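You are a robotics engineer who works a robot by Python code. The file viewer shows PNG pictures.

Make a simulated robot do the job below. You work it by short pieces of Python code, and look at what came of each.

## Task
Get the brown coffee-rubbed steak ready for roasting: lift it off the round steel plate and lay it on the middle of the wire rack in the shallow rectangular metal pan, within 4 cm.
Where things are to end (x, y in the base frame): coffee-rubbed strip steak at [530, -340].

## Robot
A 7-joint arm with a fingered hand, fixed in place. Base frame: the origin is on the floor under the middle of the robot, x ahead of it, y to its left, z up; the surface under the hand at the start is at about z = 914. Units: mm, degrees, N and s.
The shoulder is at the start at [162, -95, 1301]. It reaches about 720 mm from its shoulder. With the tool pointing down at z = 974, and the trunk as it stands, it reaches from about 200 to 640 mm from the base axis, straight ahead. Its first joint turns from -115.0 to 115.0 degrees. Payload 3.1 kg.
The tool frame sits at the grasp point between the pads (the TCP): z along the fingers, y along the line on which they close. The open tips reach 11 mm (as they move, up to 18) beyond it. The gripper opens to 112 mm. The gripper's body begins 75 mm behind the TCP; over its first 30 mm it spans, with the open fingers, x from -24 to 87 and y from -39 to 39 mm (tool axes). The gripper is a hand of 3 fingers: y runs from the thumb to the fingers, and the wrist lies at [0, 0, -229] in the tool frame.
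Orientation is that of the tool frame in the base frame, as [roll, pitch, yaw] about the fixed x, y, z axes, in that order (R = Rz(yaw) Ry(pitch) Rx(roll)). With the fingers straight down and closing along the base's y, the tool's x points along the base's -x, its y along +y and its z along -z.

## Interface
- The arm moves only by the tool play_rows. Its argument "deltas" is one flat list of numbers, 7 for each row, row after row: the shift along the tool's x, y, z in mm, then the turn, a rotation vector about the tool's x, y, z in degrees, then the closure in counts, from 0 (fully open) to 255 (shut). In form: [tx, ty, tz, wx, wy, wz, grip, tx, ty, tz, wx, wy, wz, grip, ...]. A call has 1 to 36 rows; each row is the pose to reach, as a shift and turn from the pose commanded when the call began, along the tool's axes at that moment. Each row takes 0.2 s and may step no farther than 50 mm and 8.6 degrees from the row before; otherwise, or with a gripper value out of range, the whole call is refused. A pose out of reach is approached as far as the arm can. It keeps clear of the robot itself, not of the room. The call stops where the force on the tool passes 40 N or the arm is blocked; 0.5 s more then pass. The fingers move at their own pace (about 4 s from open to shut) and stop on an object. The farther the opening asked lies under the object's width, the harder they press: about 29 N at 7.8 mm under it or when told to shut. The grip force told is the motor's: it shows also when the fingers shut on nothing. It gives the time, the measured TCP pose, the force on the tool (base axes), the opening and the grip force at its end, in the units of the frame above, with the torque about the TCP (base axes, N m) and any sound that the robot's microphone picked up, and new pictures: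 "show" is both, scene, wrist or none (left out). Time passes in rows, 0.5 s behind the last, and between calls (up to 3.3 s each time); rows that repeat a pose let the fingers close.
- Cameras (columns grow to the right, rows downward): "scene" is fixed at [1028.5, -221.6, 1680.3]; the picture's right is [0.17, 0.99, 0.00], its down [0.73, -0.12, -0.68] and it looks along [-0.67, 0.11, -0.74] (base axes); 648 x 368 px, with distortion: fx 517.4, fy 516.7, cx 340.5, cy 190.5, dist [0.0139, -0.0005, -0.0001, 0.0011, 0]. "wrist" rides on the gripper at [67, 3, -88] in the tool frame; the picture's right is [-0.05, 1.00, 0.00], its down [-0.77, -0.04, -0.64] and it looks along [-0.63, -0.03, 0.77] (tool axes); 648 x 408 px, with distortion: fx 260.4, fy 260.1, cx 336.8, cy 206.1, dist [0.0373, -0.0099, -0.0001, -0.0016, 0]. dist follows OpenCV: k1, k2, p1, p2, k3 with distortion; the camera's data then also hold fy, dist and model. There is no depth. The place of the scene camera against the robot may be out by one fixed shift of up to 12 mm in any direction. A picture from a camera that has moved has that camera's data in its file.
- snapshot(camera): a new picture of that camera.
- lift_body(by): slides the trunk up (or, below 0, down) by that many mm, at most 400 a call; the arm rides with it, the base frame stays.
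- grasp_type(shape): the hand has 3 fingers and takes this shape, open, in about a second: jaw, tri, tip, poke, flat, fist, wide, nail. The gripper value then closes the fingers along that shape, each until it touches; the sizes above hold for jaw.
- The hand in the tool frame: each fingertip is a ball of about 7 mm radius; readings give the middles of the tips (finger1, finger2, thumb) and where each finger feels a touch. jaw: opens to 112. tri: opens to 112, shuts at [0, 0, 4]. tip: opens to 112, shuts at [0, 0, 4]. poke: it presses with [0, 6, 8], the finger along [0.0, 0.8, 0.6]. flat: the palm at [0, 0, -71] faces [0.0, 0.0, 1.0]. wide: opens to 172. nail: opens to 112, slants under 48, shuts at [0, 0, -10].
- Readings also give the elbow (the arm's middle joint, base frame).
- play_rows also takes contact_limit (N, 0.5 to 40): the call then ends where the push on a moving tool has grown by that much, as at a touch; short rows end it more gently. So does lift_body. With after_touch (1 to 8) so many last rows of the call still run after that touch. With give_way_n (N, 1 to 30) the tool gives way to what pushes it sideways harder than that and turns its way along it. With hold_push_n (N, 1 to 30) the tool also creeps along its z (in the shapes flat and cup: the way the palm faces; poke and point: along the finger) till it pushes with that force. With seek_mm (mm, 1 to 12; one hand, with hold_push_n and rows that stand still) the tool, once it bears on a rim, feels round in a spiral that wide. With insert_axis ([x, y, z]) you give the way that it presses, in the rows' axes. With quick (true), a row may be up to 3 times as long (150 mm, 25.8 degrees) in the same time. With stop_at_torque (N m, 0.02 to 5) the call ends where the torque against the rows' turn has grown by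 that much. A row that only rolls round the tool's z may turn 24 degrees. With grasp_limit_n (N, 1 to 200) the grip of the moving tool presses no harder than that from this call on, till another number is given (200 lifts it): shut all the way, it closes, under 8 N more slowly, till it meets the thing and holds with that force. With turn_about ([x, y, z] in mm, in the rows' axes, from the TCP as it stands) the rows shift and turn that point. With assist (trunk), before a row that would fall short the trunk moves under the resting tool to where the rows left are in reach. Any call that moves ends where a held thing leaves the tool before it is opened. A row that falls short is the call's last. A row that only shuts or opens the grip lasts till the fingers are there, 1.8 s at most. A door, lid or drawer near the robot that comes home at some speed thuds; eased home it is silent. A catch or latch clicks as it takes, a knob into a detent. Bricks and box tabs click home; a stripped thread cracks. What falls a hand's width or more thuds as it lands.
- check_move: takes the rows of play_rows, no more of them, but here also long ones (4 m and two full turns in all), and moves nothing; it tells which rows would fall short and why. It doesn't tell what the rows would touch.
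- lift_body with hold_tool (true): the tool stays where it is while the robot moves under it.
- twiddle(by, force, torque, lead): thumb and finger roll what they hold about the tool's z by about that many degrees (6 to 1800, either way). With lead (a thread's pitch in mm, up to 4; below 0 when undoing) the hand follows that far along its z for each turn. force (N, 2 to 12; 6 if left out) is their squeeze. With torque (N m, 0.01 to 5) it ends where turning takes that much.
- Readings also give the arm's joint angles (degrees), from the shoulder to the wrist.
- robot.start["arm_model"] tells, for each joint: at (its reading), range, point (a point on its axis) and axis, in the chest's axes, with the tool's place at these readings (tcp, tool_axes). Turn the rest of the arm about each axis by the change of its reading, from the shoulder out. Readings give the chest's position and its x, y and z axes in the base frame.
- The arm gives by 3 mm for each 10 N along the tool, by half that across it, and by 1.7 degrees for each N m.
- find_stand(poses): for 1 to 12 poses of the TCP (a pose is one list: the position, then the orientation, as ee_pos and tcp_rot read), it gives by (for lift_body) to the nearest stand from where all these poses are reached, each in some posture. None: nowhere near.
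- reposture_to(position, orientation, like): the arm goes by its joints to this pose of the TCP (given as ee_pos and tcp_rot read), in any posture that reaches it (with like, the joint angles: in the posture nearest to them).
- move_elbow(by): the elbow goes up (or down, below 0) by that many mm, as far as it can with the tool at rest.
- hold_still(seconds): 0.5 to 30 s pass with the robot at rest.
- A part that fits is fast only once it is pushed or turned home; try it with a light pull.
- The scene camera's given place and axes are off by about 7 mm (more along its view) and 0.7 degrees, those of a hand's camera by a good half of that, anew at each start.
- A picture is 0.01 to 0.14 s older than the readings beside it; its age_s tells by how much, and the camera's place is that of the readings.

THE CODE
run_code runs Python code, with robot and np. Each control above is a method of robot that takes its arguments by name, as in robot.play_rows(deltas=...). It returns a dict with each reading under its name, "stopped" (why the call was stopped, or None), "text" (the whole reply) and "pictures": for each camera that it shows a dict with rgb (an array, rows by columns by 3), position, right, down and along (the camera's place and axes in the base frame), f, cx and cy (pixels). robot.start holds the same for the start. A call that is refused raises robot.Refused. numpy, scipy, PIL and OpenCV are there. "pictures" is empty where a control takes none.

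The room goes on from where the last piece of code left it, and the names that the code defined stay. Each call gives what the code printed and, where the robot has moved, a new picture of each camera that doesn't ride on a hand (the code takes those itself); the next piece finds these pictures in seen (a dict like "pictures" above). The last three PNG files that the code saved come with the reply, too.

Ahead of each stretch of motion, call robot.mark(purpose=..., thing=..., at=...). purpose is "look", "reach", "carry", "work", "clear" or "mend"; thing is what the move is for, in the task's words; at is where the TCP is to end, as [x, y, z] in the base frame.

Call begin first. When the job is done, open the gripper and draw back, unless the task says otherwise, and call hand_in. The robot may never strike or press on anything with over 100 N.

Request:
begin()

```text
The code runs in /workdir/runs/start0.
t: 0.0
ee_pos: [422.0, 0.7, 1182.0]
tcp_rot: [179.9, 0.0, -180.0]
wrist_force: [-0.8, 0.3, 0.2]
wrist_torque: [0.03, 0.02, 0.01]
grip_width: 111.9
gripper_force: 0.2
shape: jaw
fingertips: [[9.9, 61.9, 5.2], [-9.8, 61.1, 4.8], [-0.7, -63.2, 3.8]]
joint angles: [43.0, -63.2, 13.4, 119.9, 0.0, 46.7, -69.8]
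elbow: [242.3, -64.9, 1544.8]
trunk travel left (down, up): [-898.0, 92.0]
chest position: [0.9, -0.1, 1320.0]
chest axes: [[1.0, 0.0004, -0.0011], [-0.0004, 1.0, -0.0004], [0.0011, 0.0004, 1.0]]
at 0 s; pictures: scene
```

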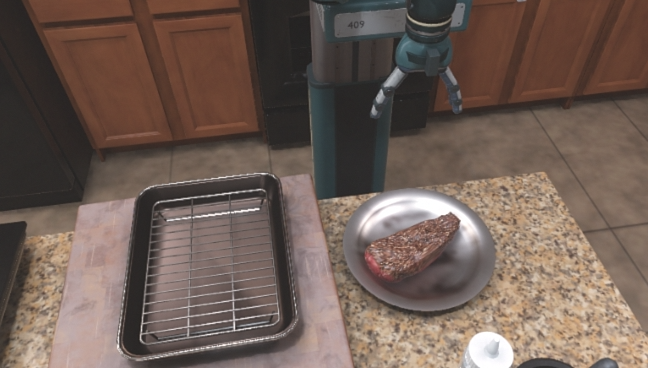

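```python
from PIL import Image
import cv2
print(robot.start.keys())
print(robot.start['arm_model'])
s=robot.snapshot(camera='scene'); w=robot.snapshot(camera='wrist')
print(s.keys()); 
S0=s['pictures']['scene']; W0=w['pictures']['wrist']
for p in (S0,W0): print({k:v for k,v in p.items() if k!='rgb'})
Image.fromarray(S0['rgb']).resize((1944,1104),Image.LANCZOS).save('s0.png')
Image.fromarray(W0['rgb']).resize((1944,1224),Image.LANCZOS).save('w0.png')
```

```text
dict_keys(['stopped', 'text', 't', 'ee_pos', 'tcp_rot', 'wrist_force', 'wrist_torque', 'grip_width', 'gripper_force', 'shape', 'fingertips', 'joint angles', 'elbow', 'trunk travel left (down, up)', 'chest position', 'chest axes', 'pictures', 'arm_model'])
{'at': [43.0, -63.21, 13.42, 119.89, -0.02, 46.68, -69.78], 'range': [[-112.0, 112.0], [-135.0, 135.0], [-18.0, 155.0], [2.0, 147.0], [-164.0, 164.0], [-115.0, 115.0], [-172.0, 172.0]], 'point': [[58.7, -0.5, -99.8], [161.0, -96.0, -19.8], [160.9, -96.0, 0.2], [242.5, -66.0, 221.7], [313.7, -39.8, 196.2], [419.3, -0.9, 90.4], [419.4, -0.9, 20.4]], 'axis': [[0.0011, 0.0004, -1.0], [0.0011, 0.0004, -1.0], [-0.3454, 0.9385, 0.0], [-0.3454, 0.9385, 0.0], [0.6836, 0.2516, -0.6851], [-0.3456, 0.9384, -0.0003], [0.0013, 0.0002, -1.0]], 'slides': [False, False, False, False, False, False, False], 'tcp': [419.6, -0.9, -138.4], 'tool_axes': [[-1.0, 0.0001, -0.0013], [0.0001, 1.0, 0.0002], [0.0013, 0.0002, -1.0]]}
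dict_keys(['stopped', 'text', 'taken', 'pictures'])
{'position': array([1028.5, -221.6, 1680.3]), 'right': array([0.1671, 0.9859, 0.    ]), 'down': array([ 0.7261, -0.1231, -0.6765]), 'along': array([-0.667 ,  0.113 , -0.7364]), 'f': 517.4, 'cx': 340.5, 'cy': 190.5, 'fy': 516.7, 'dist': array([ 0.0139, -0.0005, -0.0001,  0.0011,  0.    ]), 'model': 'radial', 'age_s': 0.041}
{'position': array([ 355.8,    3.4, 1270. ]), 'right': array([ 0.0467,  0.9989, -0.0012]), 'down': array([ 0.7717, -0.0353,  0.6349]), 'along': array([ 0.6342, -0.0306, -0.7725]), 'f': 260.4, 'cx': 336.8, 'cy': 206.1, 'fy': 260.1, 'dist': array([ 0.0373, -0.0099, -0.0001, -0.0016,  0.    ]), 'model': 'radial', 'age_s': 0.044}
at 0 s; pictures: s0.png, w0.png
```

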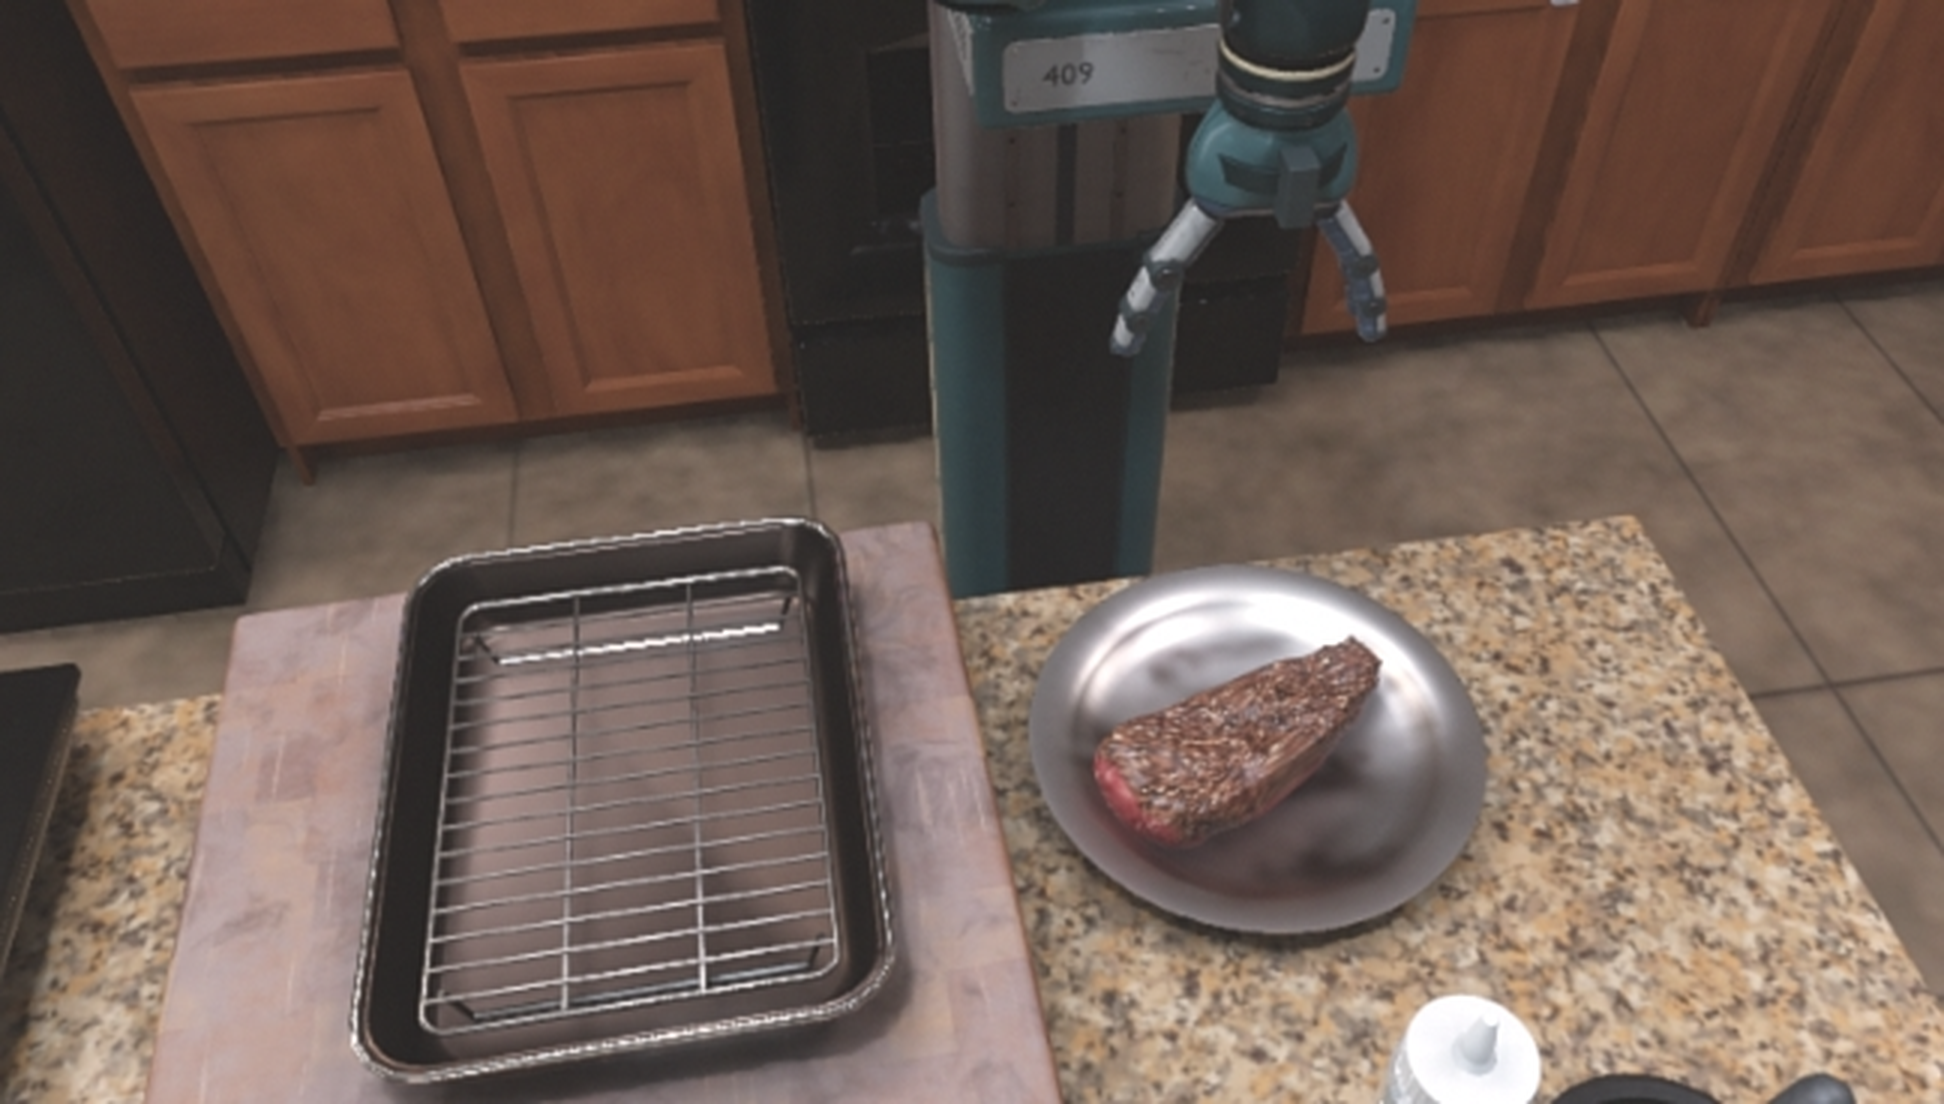

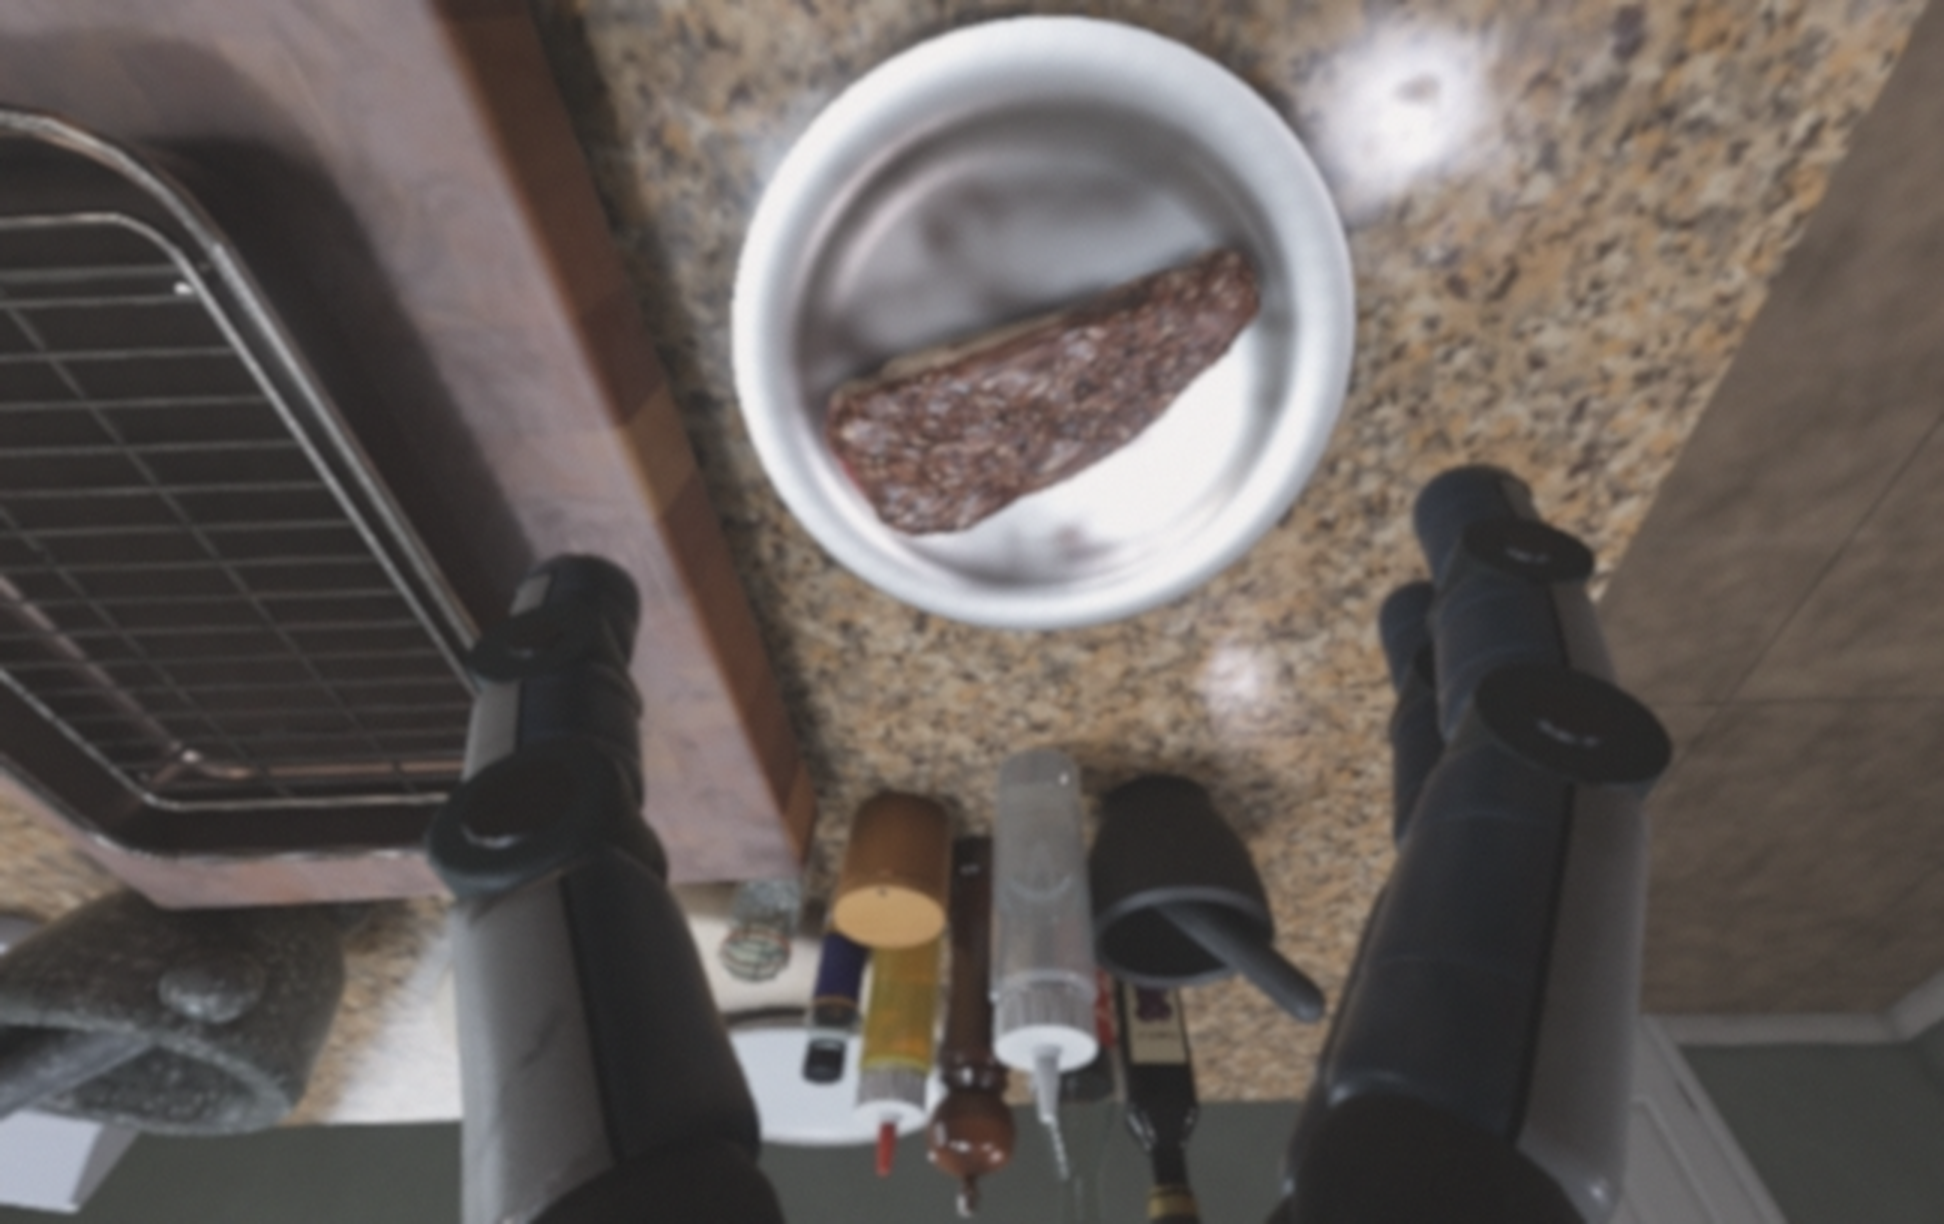

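```python
from scipy.spatial.transform import Rotation as Rot
def ray(P,u,v,sc=3):
    u=(u+0.5)/sc-0.5; v=(v+0.5)/sc-0.5
    K=np.array([[P['f'],0,P['cx']],[0,P['fy'],P['cy']],[0,0,1]])
    n=cv2.undistortPoints(np.array([[[u,v]]],float),K,np.array(P['dist']))[0,0]
    d=n[0]*np.array(P['right'])+n[1]*np.array(P['down'])+np.array(P['along'])
    return np.array(P['position'],float),d/np.linalg.norm(d)
def onz(P,u,v,z,sc=3):
    o,d=ray(P,u,v,sc); return o+d*(z-o[2])/d[2]
def tri(*rs):
    A=np.zeros((3,3));b=np.zeros(3)
    for o,d in rs:
        M=np.eye(3)-np.outer(d,d);A+=M;b+=M@o
    p=np.linalg.solve(A,b)
    return p.round(1),[round(float(np.linalg.norm(np.cross(p-o,d))),1) for o,d in rs]
def proj(P,p,sc=3):
    q=np.array(p,float)-P['position']
    c=np.array([q@P['right'],q@P['down'],q@P['along']]).T.reshape(-1,3)
    K=np.array([[P['f'],0,P['cx']],[0,P['fy'],P['cy']],[0,0,1]])
    uv=cv2.projectPoints(c,np.zeros(3),np.zeros(3),K,np.array(P['dist']))[0].reshape(-1,2)
    return (uv+0.5)*sc-0.5
np.set_printoptions(suppress=True,precision=1)
print('tip',tri(ray(S0,1352,638),ray(W0,1232,252)))
print('red near corner',tri(ray(S0,1100,748),ray(W0,835,405)))
print('red far corner',tri(ray(S0,1175,830),ray(W0,905,528)))
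print('rack corner',tri(ray(S0,795,570),ray(W0,130,222)))
print('rack far left corner',tri(ray(S0,428,1030),ray(W0,160,803)))
print('pan corner',tri(ray(S0,825,527),ray(W0,105,150)))
R0=Rot.from_euler('xyz',robot.start['tcp_rot'],degrees=True).as_matrix()
for t in robot.start['fingertips']:
    p=np.array(robot.start['ee_pos'])+R0@np.array(t); print(p,proj(S0,p),proj(W0,p))
for z in (914,925,935,945):
  print(z,'S',[onz(S0,u,v,z)[:2] for u,v in [(1030,730),(1487,770),(1230,565),(1290,935)]])
  print(z,'W',[onz(W0,u,v,z)[:2] for u,v in [(733,320),(1354,310),(1040,15),(1040,628)]])
Image.fromarray(S0['rgb'][170:330,330:510]).resize((1440,1280),Image.BICUBIC).save('s0c.png')
Image.fromarray(W0['rgb'][0:220,230:470]).resize((1440,1320),Image.BICUBIC).save('w0c.png')
```

```text
tip (array([445.1,  86. , 937.7]), [0.0, 0.0])
red near corner (array([501.2, -84.6, 935.9]), [1.4, 1.4])
red far corner (array([565.8, -58.2, 940.3]), [1.7, 1.7])
rack corner (array([ 403.8, -250.5, 1018.4]), [1.1, 1.1])
rack far left corner (array([ 662. , -434.6, 1017.9]), [0.5, 0.5])
pan corner (array([ 384.7, -230.4, 1031.6]), [1.3, 1.3])
[ 412.1   62.6 1176.9] [[1361.1  301.6]] [[1472.7  487. ]]
[ 431.8   61.8 1177.3] [[1371.7  324.5]] [[1424.7  604.2]]
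[ 422.7  -62.5 1178.1] [[1131.7  338. ]] [[582.5 589.2]]
914 S [array([ 464.6, -121.4]), array([539.5, 143.3]), array([351. ,  34.8]), array([626.9,  -4.1])]
914 W [array([ 470. , -126.3]), array([478.3, 148.8]), array([369.7,  12.8]), array([655.5,   6. ])]
925 S [array([ 472.7, -122.9]), array([546.5, 138.1]), array([360.7,  31.1]), array([632.7,  -7.3])]
925 W [array([ 466.4, -122.3]), array([474.5, 144.3]), array([369.3,  12.5]), array([646.3,   5.9])]
935 S [array([ 480.1, -124.2]), array([552.9, 133.3]), array([369.6,  27.8]), array([637.9, -10.1])]
935 W [array([ 463.2, -118.6]), array([471.1, 140.2]), array([368.9,  12.2]), array([637.9,   5.8])]
945 S [array([ 487.5, -125.5]), array([559.3, 128.6]), array([378.4,  24.4]), array([643.2, -12.9])]
945 W [array([ 460., -115.]), array([467.6, 136.1]), array([368.5,  12. ]), array([629.4,   5.8])]
at 0 s; pictures: s0c.png, w0c.png
```

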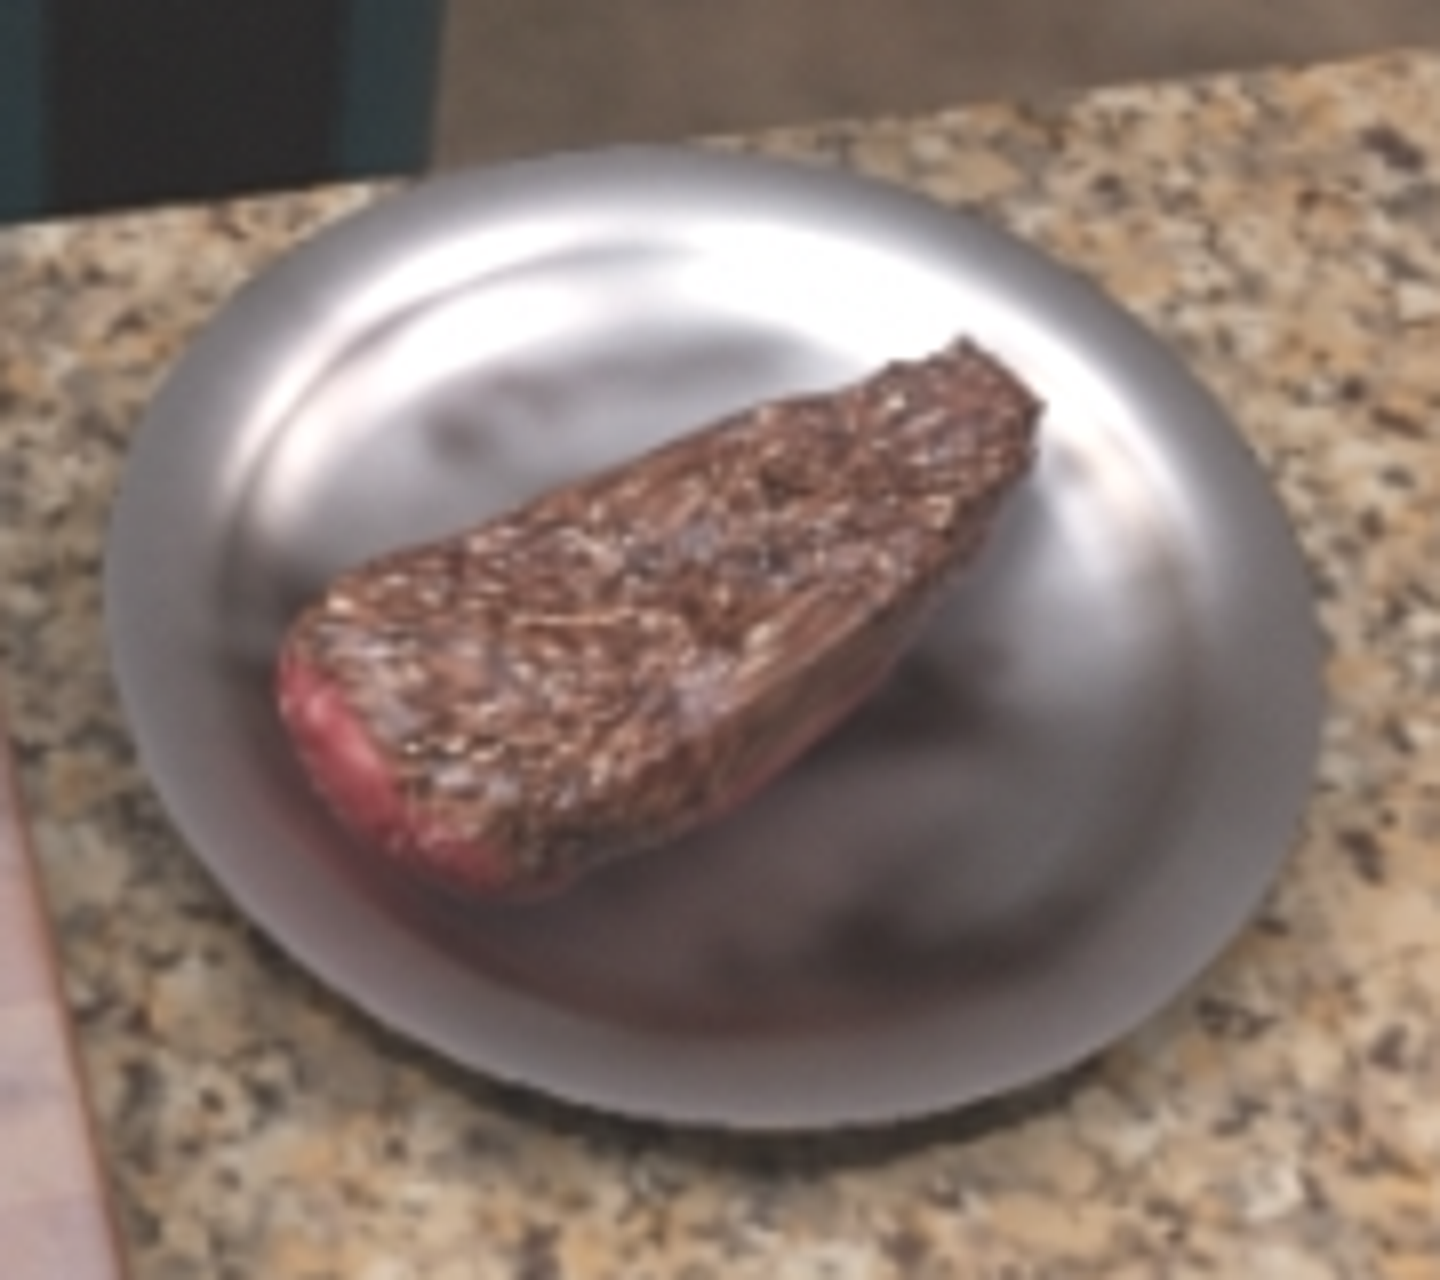

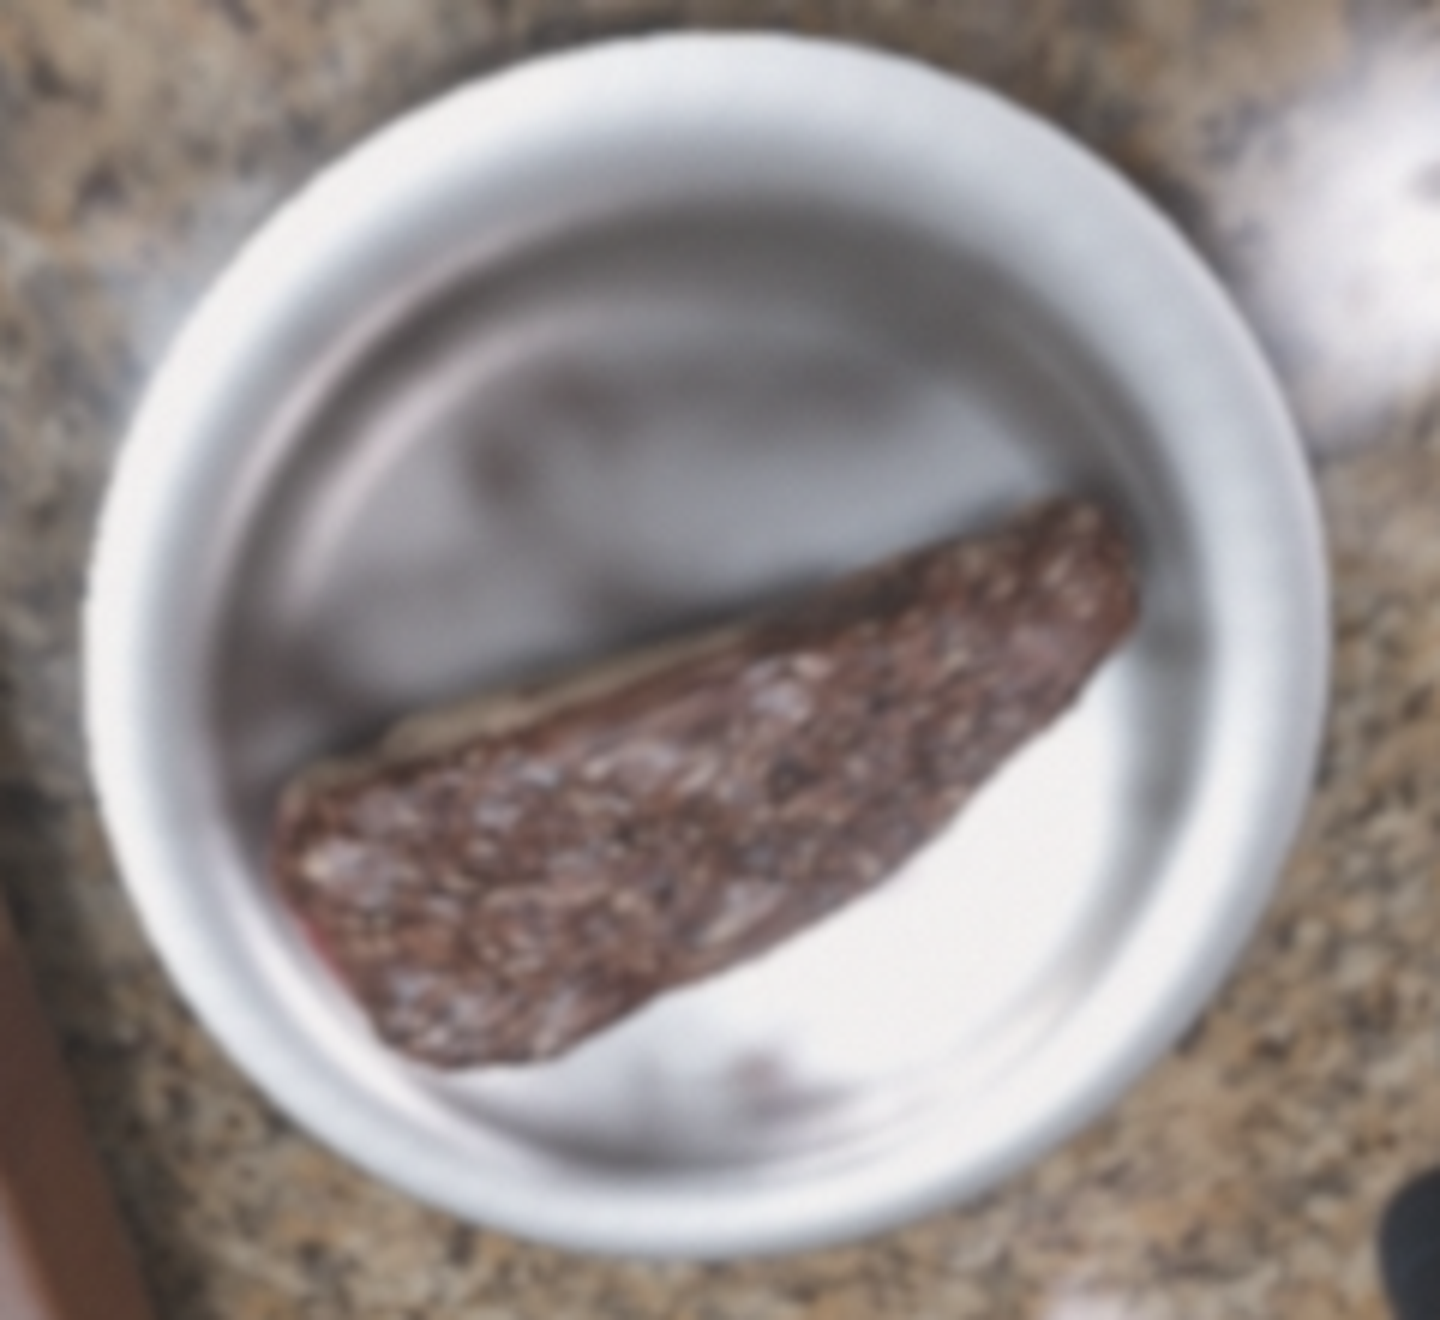

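```python
def ortho(P,z,x0,x1,y0,y1,res=0.33):
    xs=np.arange(x0,x1,res); ys=np.arange(y0,y1,res)
    X,Y=np.meshgrid(xs,ys,indexing='ij')
    uv=proj(P,np.stack([X.ravel(),Y.ravel(),np.full(X.size,z)],1),sc=1).astype(np.float32)
    im=cv2.remap(P['rgb'],uv[:,0].reshape(X.shape),uv[:,1].reshape(X.shape),cv2.INTER_CUBIC)
    im=np.ascontiguousarray(im)
    for x in range(int(np.ceil(x0/50)*50),x1,50):
        r=int((x-x0)/res); cv2.line(im,(0,r),(im.shape[1],r),(0,255,0),1); cv2.putText(im,str(x),(2,r-3),0,0.6,(0,255,0),2)
    for y in range(int(np.ceil(y0/50)*50),y1,50):
        c=int((y-y0)/res); cv2.line(im,(c,0),(c,im.shape[0]),(0,255,0),1); cv2.putText(im,str(y),(c+2,16),0,0.6,(0,255,0),2)
    return im
Image.fromarray(np.hstack([ortho(P,945,360,650,-140,150) for P in (S0,W0)])).save('o.png')
Image.fromarray(np.hstack([ortho(P,1018,340,720,-500,-180,0.4) for P in (S0,W0)])).save('o2.png')
sc=lambda u,v: ray(S0,330*8+u,170*8+v,8)
wc=lambda u,v: ray(W0,230*6+u,v,6)
for a,b in [((340,603),(315,860)),((775,565),(765,855)),((780,480),(790,772)),((645,560),(625,835)),((1040,405),(1138,600)),((965,342),(1085,500)),((700,690),(735,905))]:
    print(tri(sc(*a),wc(*b)))
out=[(1085,495),(1138,590),(1125,645),(985,780),(890,880),(660,995),(555,1058),(430,1068),(380,1040),(285,890),(272,820),(310,765),(400,720),(750,620),(900,555)]
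pts=np.array([onz(W0,230*6+u,v,938,6)[:2] for u,v in out])
print(pts)
m=cv2.moments(pts.astype(np.float32)); c=np.array([m['m10'],m['m01']])/m['m00']; print(c,m['m00'])
ev,V=np.linalg.eigh([[m['mu20'],m['mu11']],[m['mu11'],m['mu02']]]); print(V*100, np.degrees(np.arctan2(V[1,0],V[0,0])))
print((pts-c)@V)
```

```text
(array([505.8, -76.5, 952.4]), [0.8, 0.8])
(array([509.8,  21.1, 950.2]), [1.5, 1.5])
(array([489.7,  26.8, 954. ]), [0.8, 0.8])
(array([503.9,  -8.1, 950.6]), [0.2, 0.2])
(array([464.4,  99. , 935.5]), [1.1, 1.1])
(array([444.5,  86.1, 937. ]), [0.1, 0.1])
(array([528.6,   8.3, 932.7]), [8.6, 8.6])
[[443.3  85.8]
 [461.9  99. ]
 [472.8  98.1]
 [500.7  71.8]
 [523.7  52.2]
 [551.6  -2.1]
 [568.5 -29.1]
 [570.1 -60.8]
 [561.3 -72.1]
 [519.9 -87.7]
 [502.8 -87.2]
 [490.5 -76.4]
 [481.4 -55.2]
 [463.9  20.1]
 [452.6  50.3]]
[506.7  -1.5] 13220.680240314701
[[-91.1 -41.2]
 [-41.2  91.1]] -155.69509859727512
[[ 21.8 105.7]
 [ -0.6 110.1]
 [-10.1 104.7]
 [-24.7  69.3]
 [-37.6  41.9]
 [-40.7 -19. ]
 [-45.  -50.6]
 [-33.4 -80.2]
 [-20.8 -86.8]
 [ 23.4 -84. ]
 [ 38.8 -76.5]
 [ 45.5 -61.6]
 [ 45.1 -38.5]
 [ 30.1  37.3]
 [ 27.9  69.4]]
at 0 s; pictures: o.png, o2.png
```

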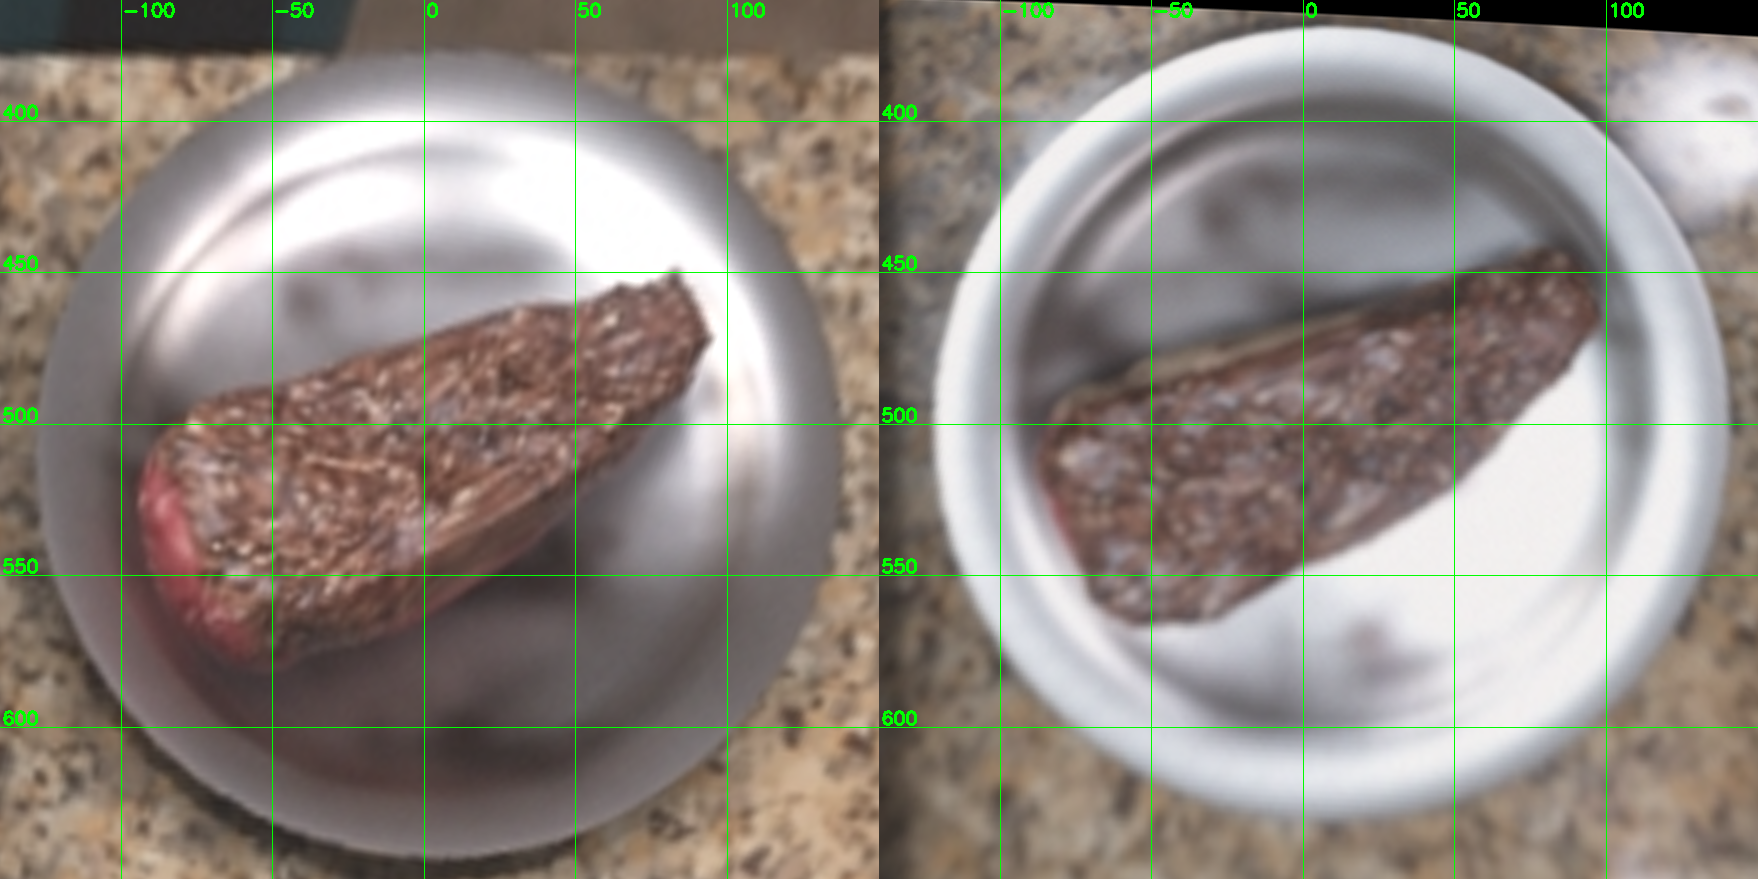

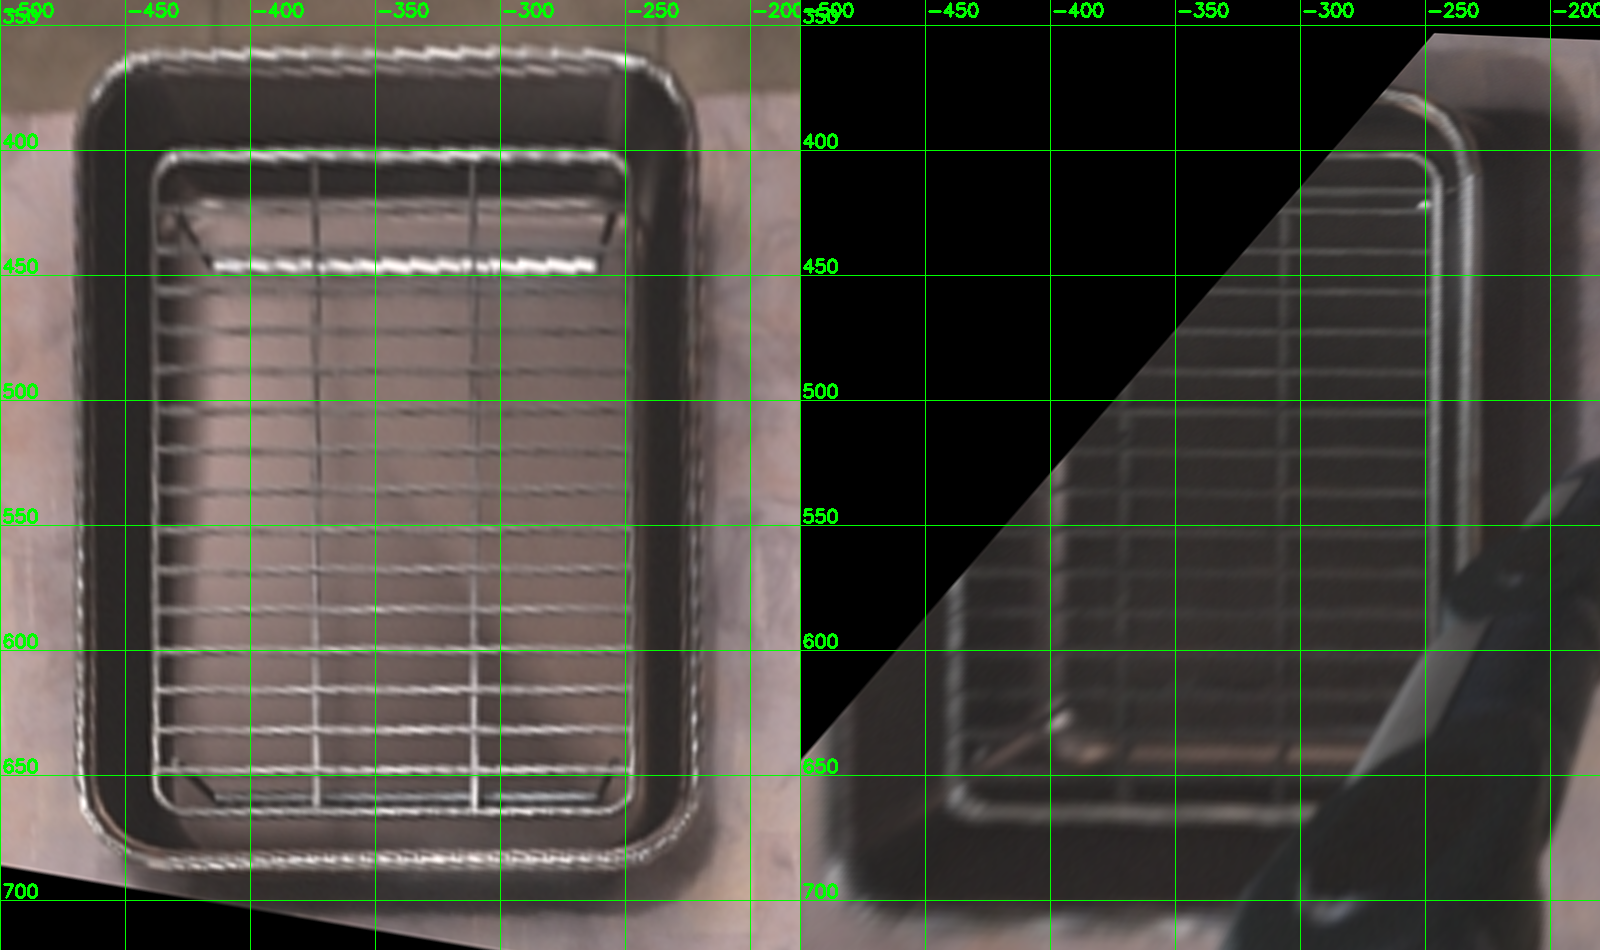

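```python
last=robot.start
def RM(e): return Rot.from_euler('xyz',e,degrees=True)
def rows_for(poses,grips,base=None):
    p0=np.array(last['ee_pos']) if base is None else np.array(base[0]); R0=RM(last['tcp_rot'] if base is None else base[1])
    out=[]
    for (p,R),g in zip(poses,grips):
        out+=list(R0.inv().apply(np.array(p)-p0))+list((R0.inv()*R).as_rotvec(degrees=True))+[g]
    return [float(x) for x in out]
def ease(n): 
    t=np.arange(1,n+1)/n; return (1-np.cos(np.pi*t))/2
def line(p1,e1,n):
    p0=np.array(last['ee_pos']);R0=RM(last['tcp_rot']);rv=(R0.inv()*RM(e1)).as_rotvec()
    return [(p0+(np.array(p1)-p0)*s,R0*Rot.from_rotvec(rv*s)) for s in ease(n)]
plan=[([509,-7,1000],RM([180,0,114])),([509,-7,938],RM([180,0,114])),([509,-20,1100],RM([180,0,114])),([531,-341,1100],RM([180,0,180])),([531,-341,1035],RM([180,0,180]))]
ck=robot.check_move(deltas=rows_for(plan,[0]*5)); print(ck['text'])
robot.mark(purpose='reach',thing='coffee-rubbed strip steak',at=[509,-7,1000])
ps=line([509,-7,1000],[180,0,114],13)
last=robot.play_rows(deltas=rows_for(ps,[0]*13),show='both'); print(last['text'])
W1=last['pictures']['wrist'];S1=last['pictures']['scene']
Image.fromarray(W1['rgb']).resize((1944,1224),Image.LANCZOS).save('w1.png')
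Image.fromarray(np.hstack([ortho(P,940,360,650,-140,150) for P in (W0,W1)])).save('o.png')
```

```text
every row is in reach
fingertips at the last pose, as now bent (base frame): [[520.0, -280.0, 1031.0], [540.0, -280.0, 1031.0], [530.0, -405.0, 1032.0]]
t: 3.6
ee_pos: [508.0, -8.9, 999.6]
tcp_rot: [-179.7, 0.2, 114.1]
wrist_force: [0.0, -0.2, 0.7]
wrist_torque: [-0.05, -0.01, -0.02]
grip_width: 111.9
gripper_force: 0.1
shape: jaw
fingertips: [[9.9, 61.9, 5.2], [-9.8, 61.1, 4.8], [-0.7, -63.2, 3.8]]
joint angles: [31.4, -42.6, 55.8, 101.0, -0.6, 23.3, -12.3]
elbow: [390.0, -32.7, 1426.7]
joints allow a turn about the tool's z of: [190.0, -160.0]
trunk travel left (down, up): [-898.0, 92.0]
chest position: [2.7, -1.0, 1321.0]
chest axes: [[1.0, 0.0, -0.0019], [0.0, 1.0, -0.0006], [0.0019, 0.0006, 1.0]]
at 4 s; pictures: scene, w1.png, o.png
```

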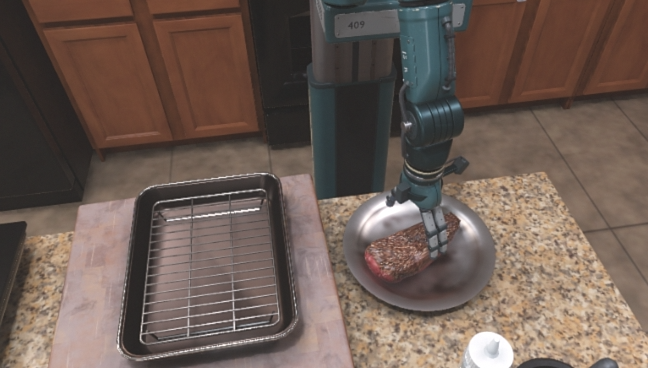

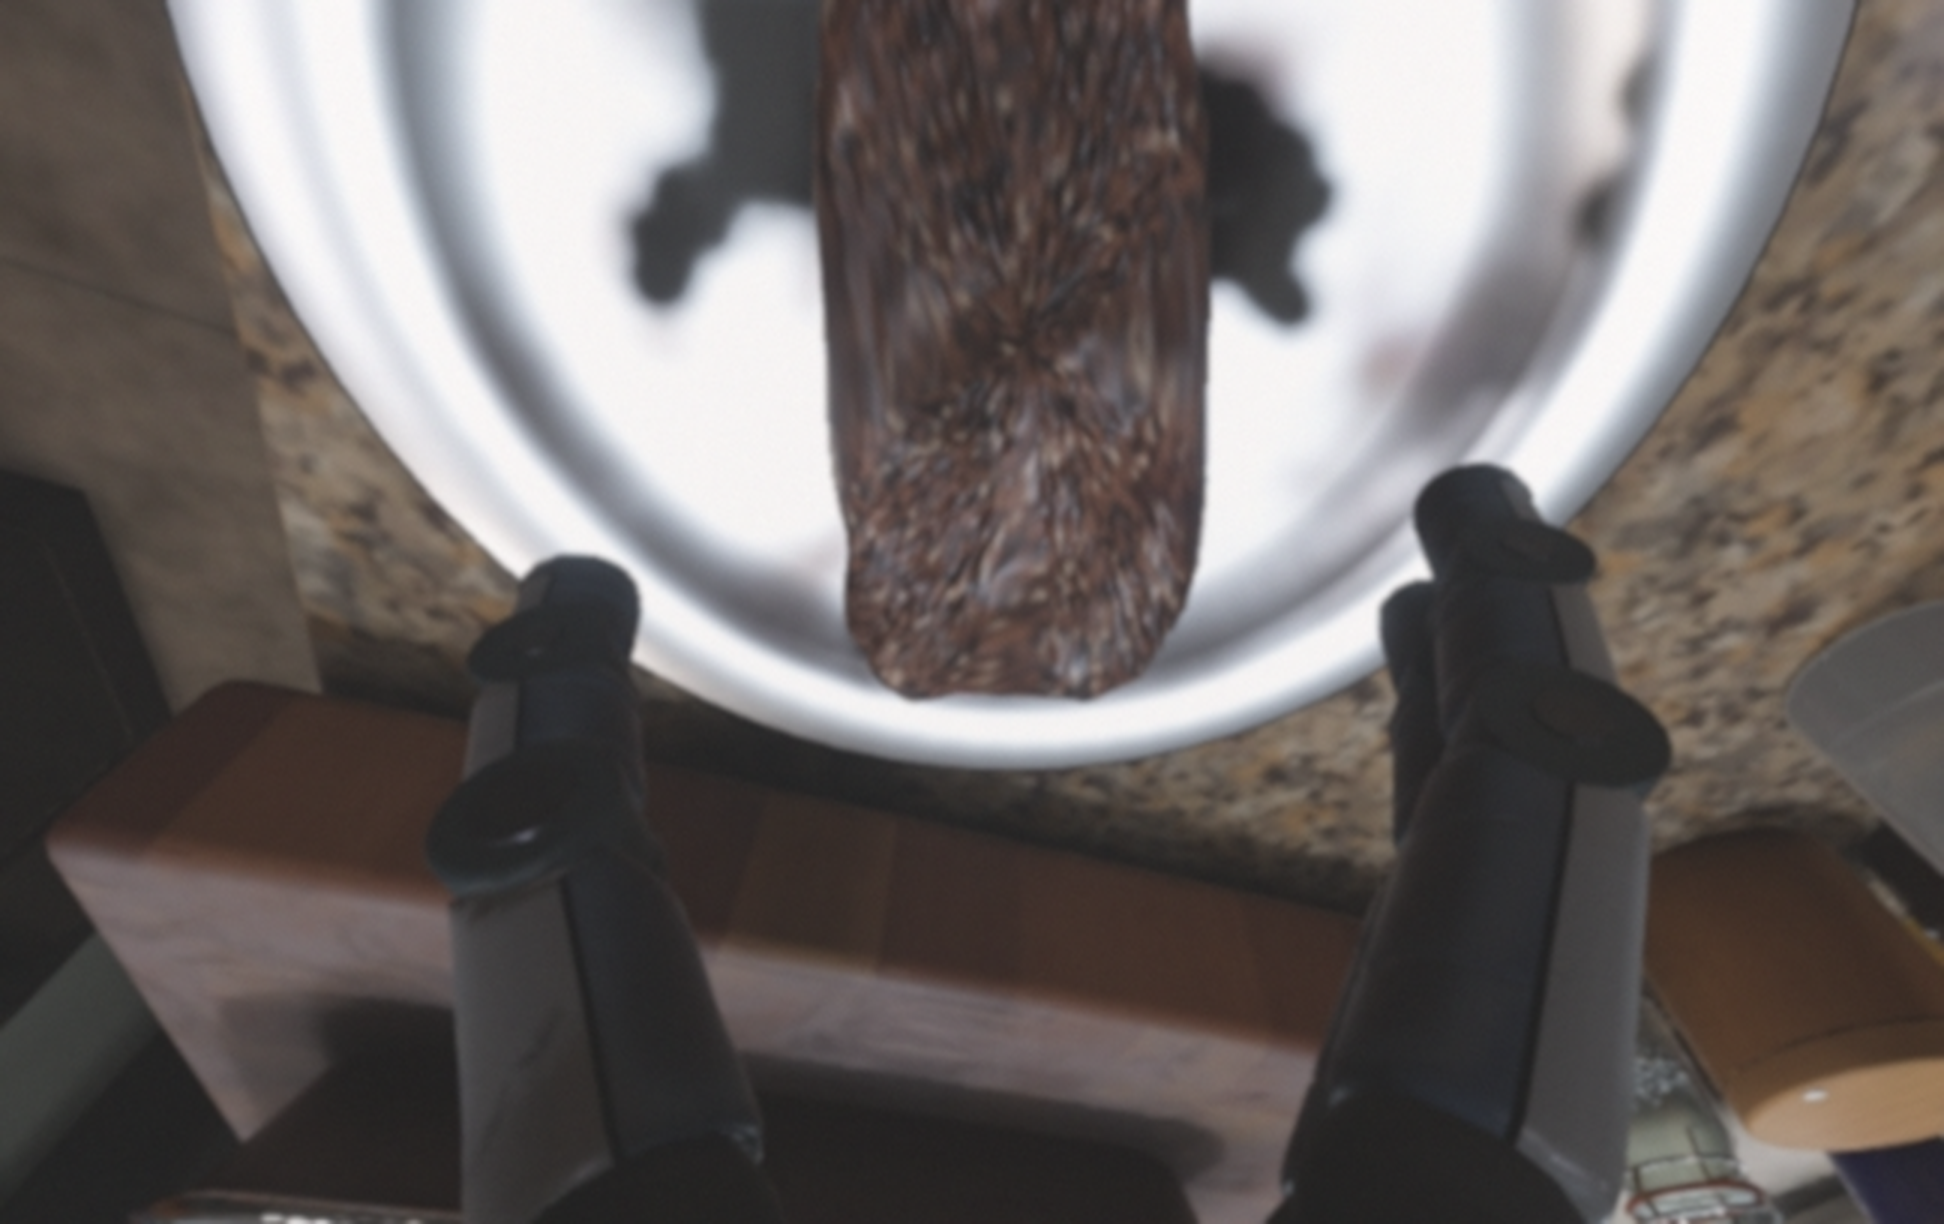

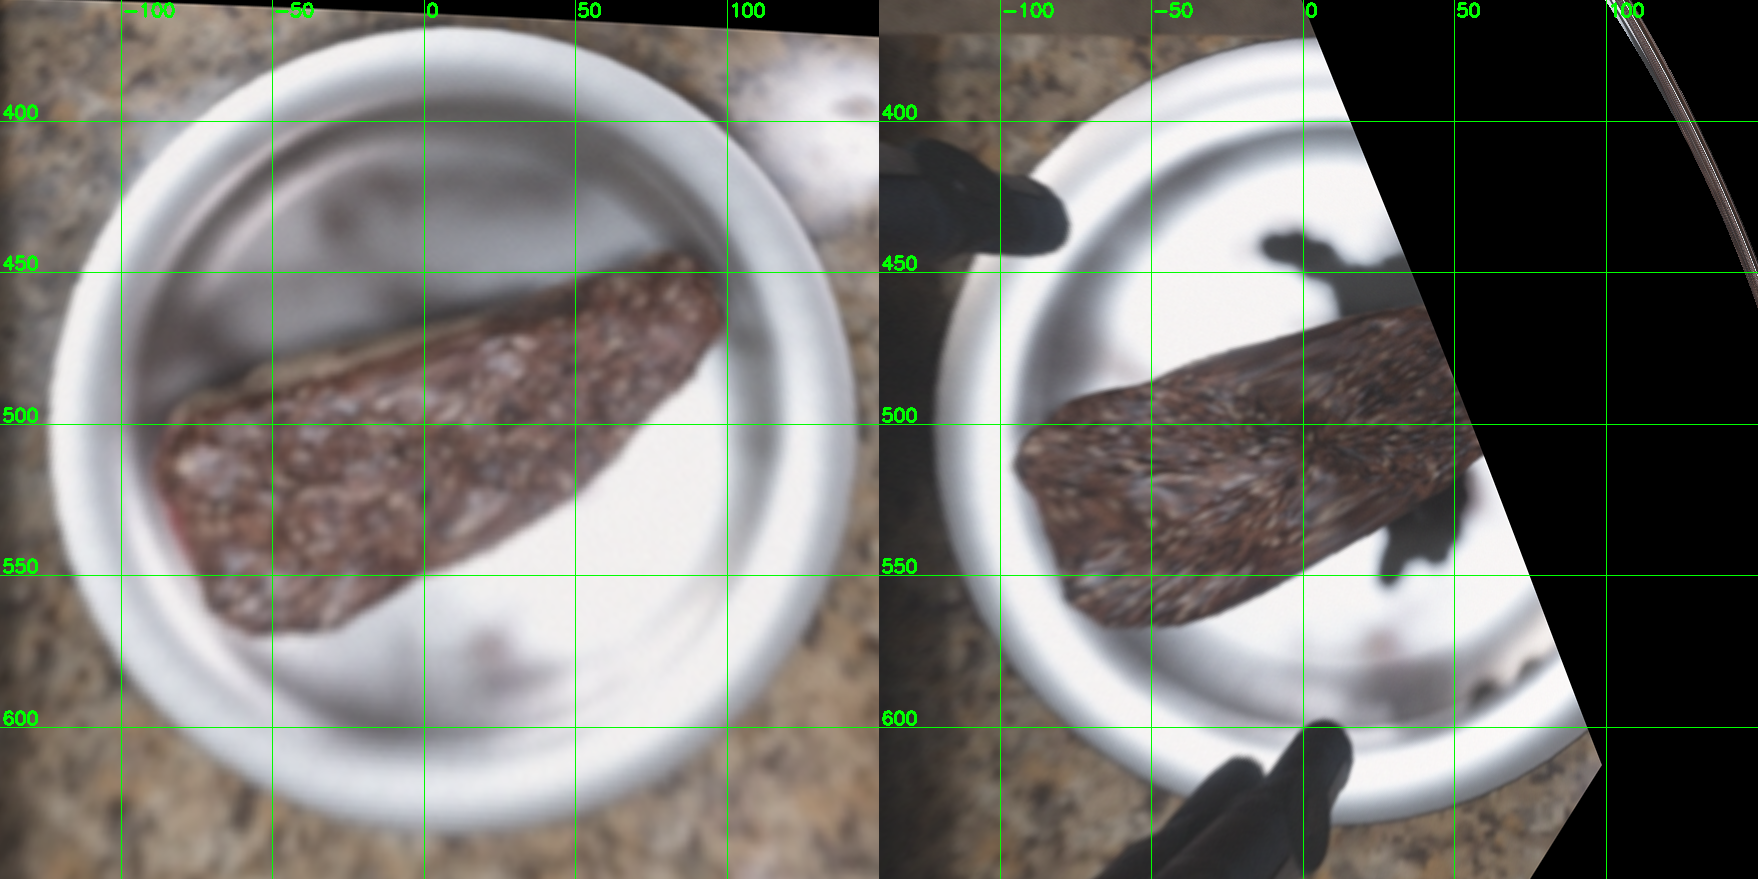

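```python
robot.mark(purpose='reach',thing='coffee-rubbed strip steak',at=[511,-8,938])
ps=line([511,-8,938],[180,0,113.5],7)
last=robot.play_rows(deltas=rows_for(ps,[0,0,0,5,10,15,20])); print(last['text'])
if last['stopped'] is None and abs(last['wrist_force'][2])<4:
    last=robot.play_rows(deltas=[0,0,0,0,0,0,255]*2,grasp_limit_n=18,show='both'); print(last['text'])
    W2=last['pictures']['wrist'];S2=last['pictures']['scene']
    Image.fromarray(W2['rgb']).resize((1296,816),Image.LANCZOS).save('w2.png')
    Image.fromarray(S2['rgb'][150:330,320:520]).resize((1000,900),Image.BICUBIC).save('s2.png')
```

```text
t: 5.5
ee_pos: [510.9, -7.2, 939.8]
tcp_rot: [179.9, 0.0, 113.6]
wrist_force: [-1.3, 0.0, 0.3]
wrist_torque: [-0.01, 0.04, -0.03]
grip_width: 101.5
gripper_force: 0.0
shape: jaw
fingertips: [[10.1, 53.4, 5.7], [-10.2, 52.6, 6.2], [-0.2, -53.0, 6.4]]
joint angles: [29.5, -40.0, 68.6, 93.9, 0.2, 17.2, -13.2]
elbow: [406.8, -27.7, 1376.6]
joints allow a turn about the tool's z of: [200.0, -160.0]
trunk travel left (down, up): [-898.0, 92.0]
chest position: [2.7, -1.0, 1321.0]
chest axes: [[1.0, 0.0, -0.0019], [0.0, 1.0, -0.0006], [0.0019, 0.0006, 1.0]]
t: 8.6
ee_pos: [511.1, -7.0, 940.0]
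tcp_rot: [179.9, 0.0, 113.6]
wrist_force: [1.3, 0.8, 1.1]
mean force: [0.12, 0.26, 0.29]
wrist_torque: [0.01, -0.01, 0.01]
grip_width: 46.6
gripper_force: 17.9
shape: jaw
fingertips: [[10.4, 28.7, 4.2], [-9.9, 29.7, 4.1], [-0.1, -31.0, 3.1]]
joint angles: [29.5, -40.0, 68.6, 93.9, 0.2, 17.2, -13.2]
elbow: [406.8, -27.7, 1376.6]
joints allow a turn about the tool's z of: [200.0, -160.0]
trunk travel left (down, up): [-898.0, 92.0]
chest position: [2.8, -0.8, 1321.0]
chest axes: [[1.0, 0.0, -0.0019], [0.0, 1.0, -0.0007], [0.0019, 0.0007, 1.0]]
at 9 s; pictures: scene, w2.png, s2.png
```

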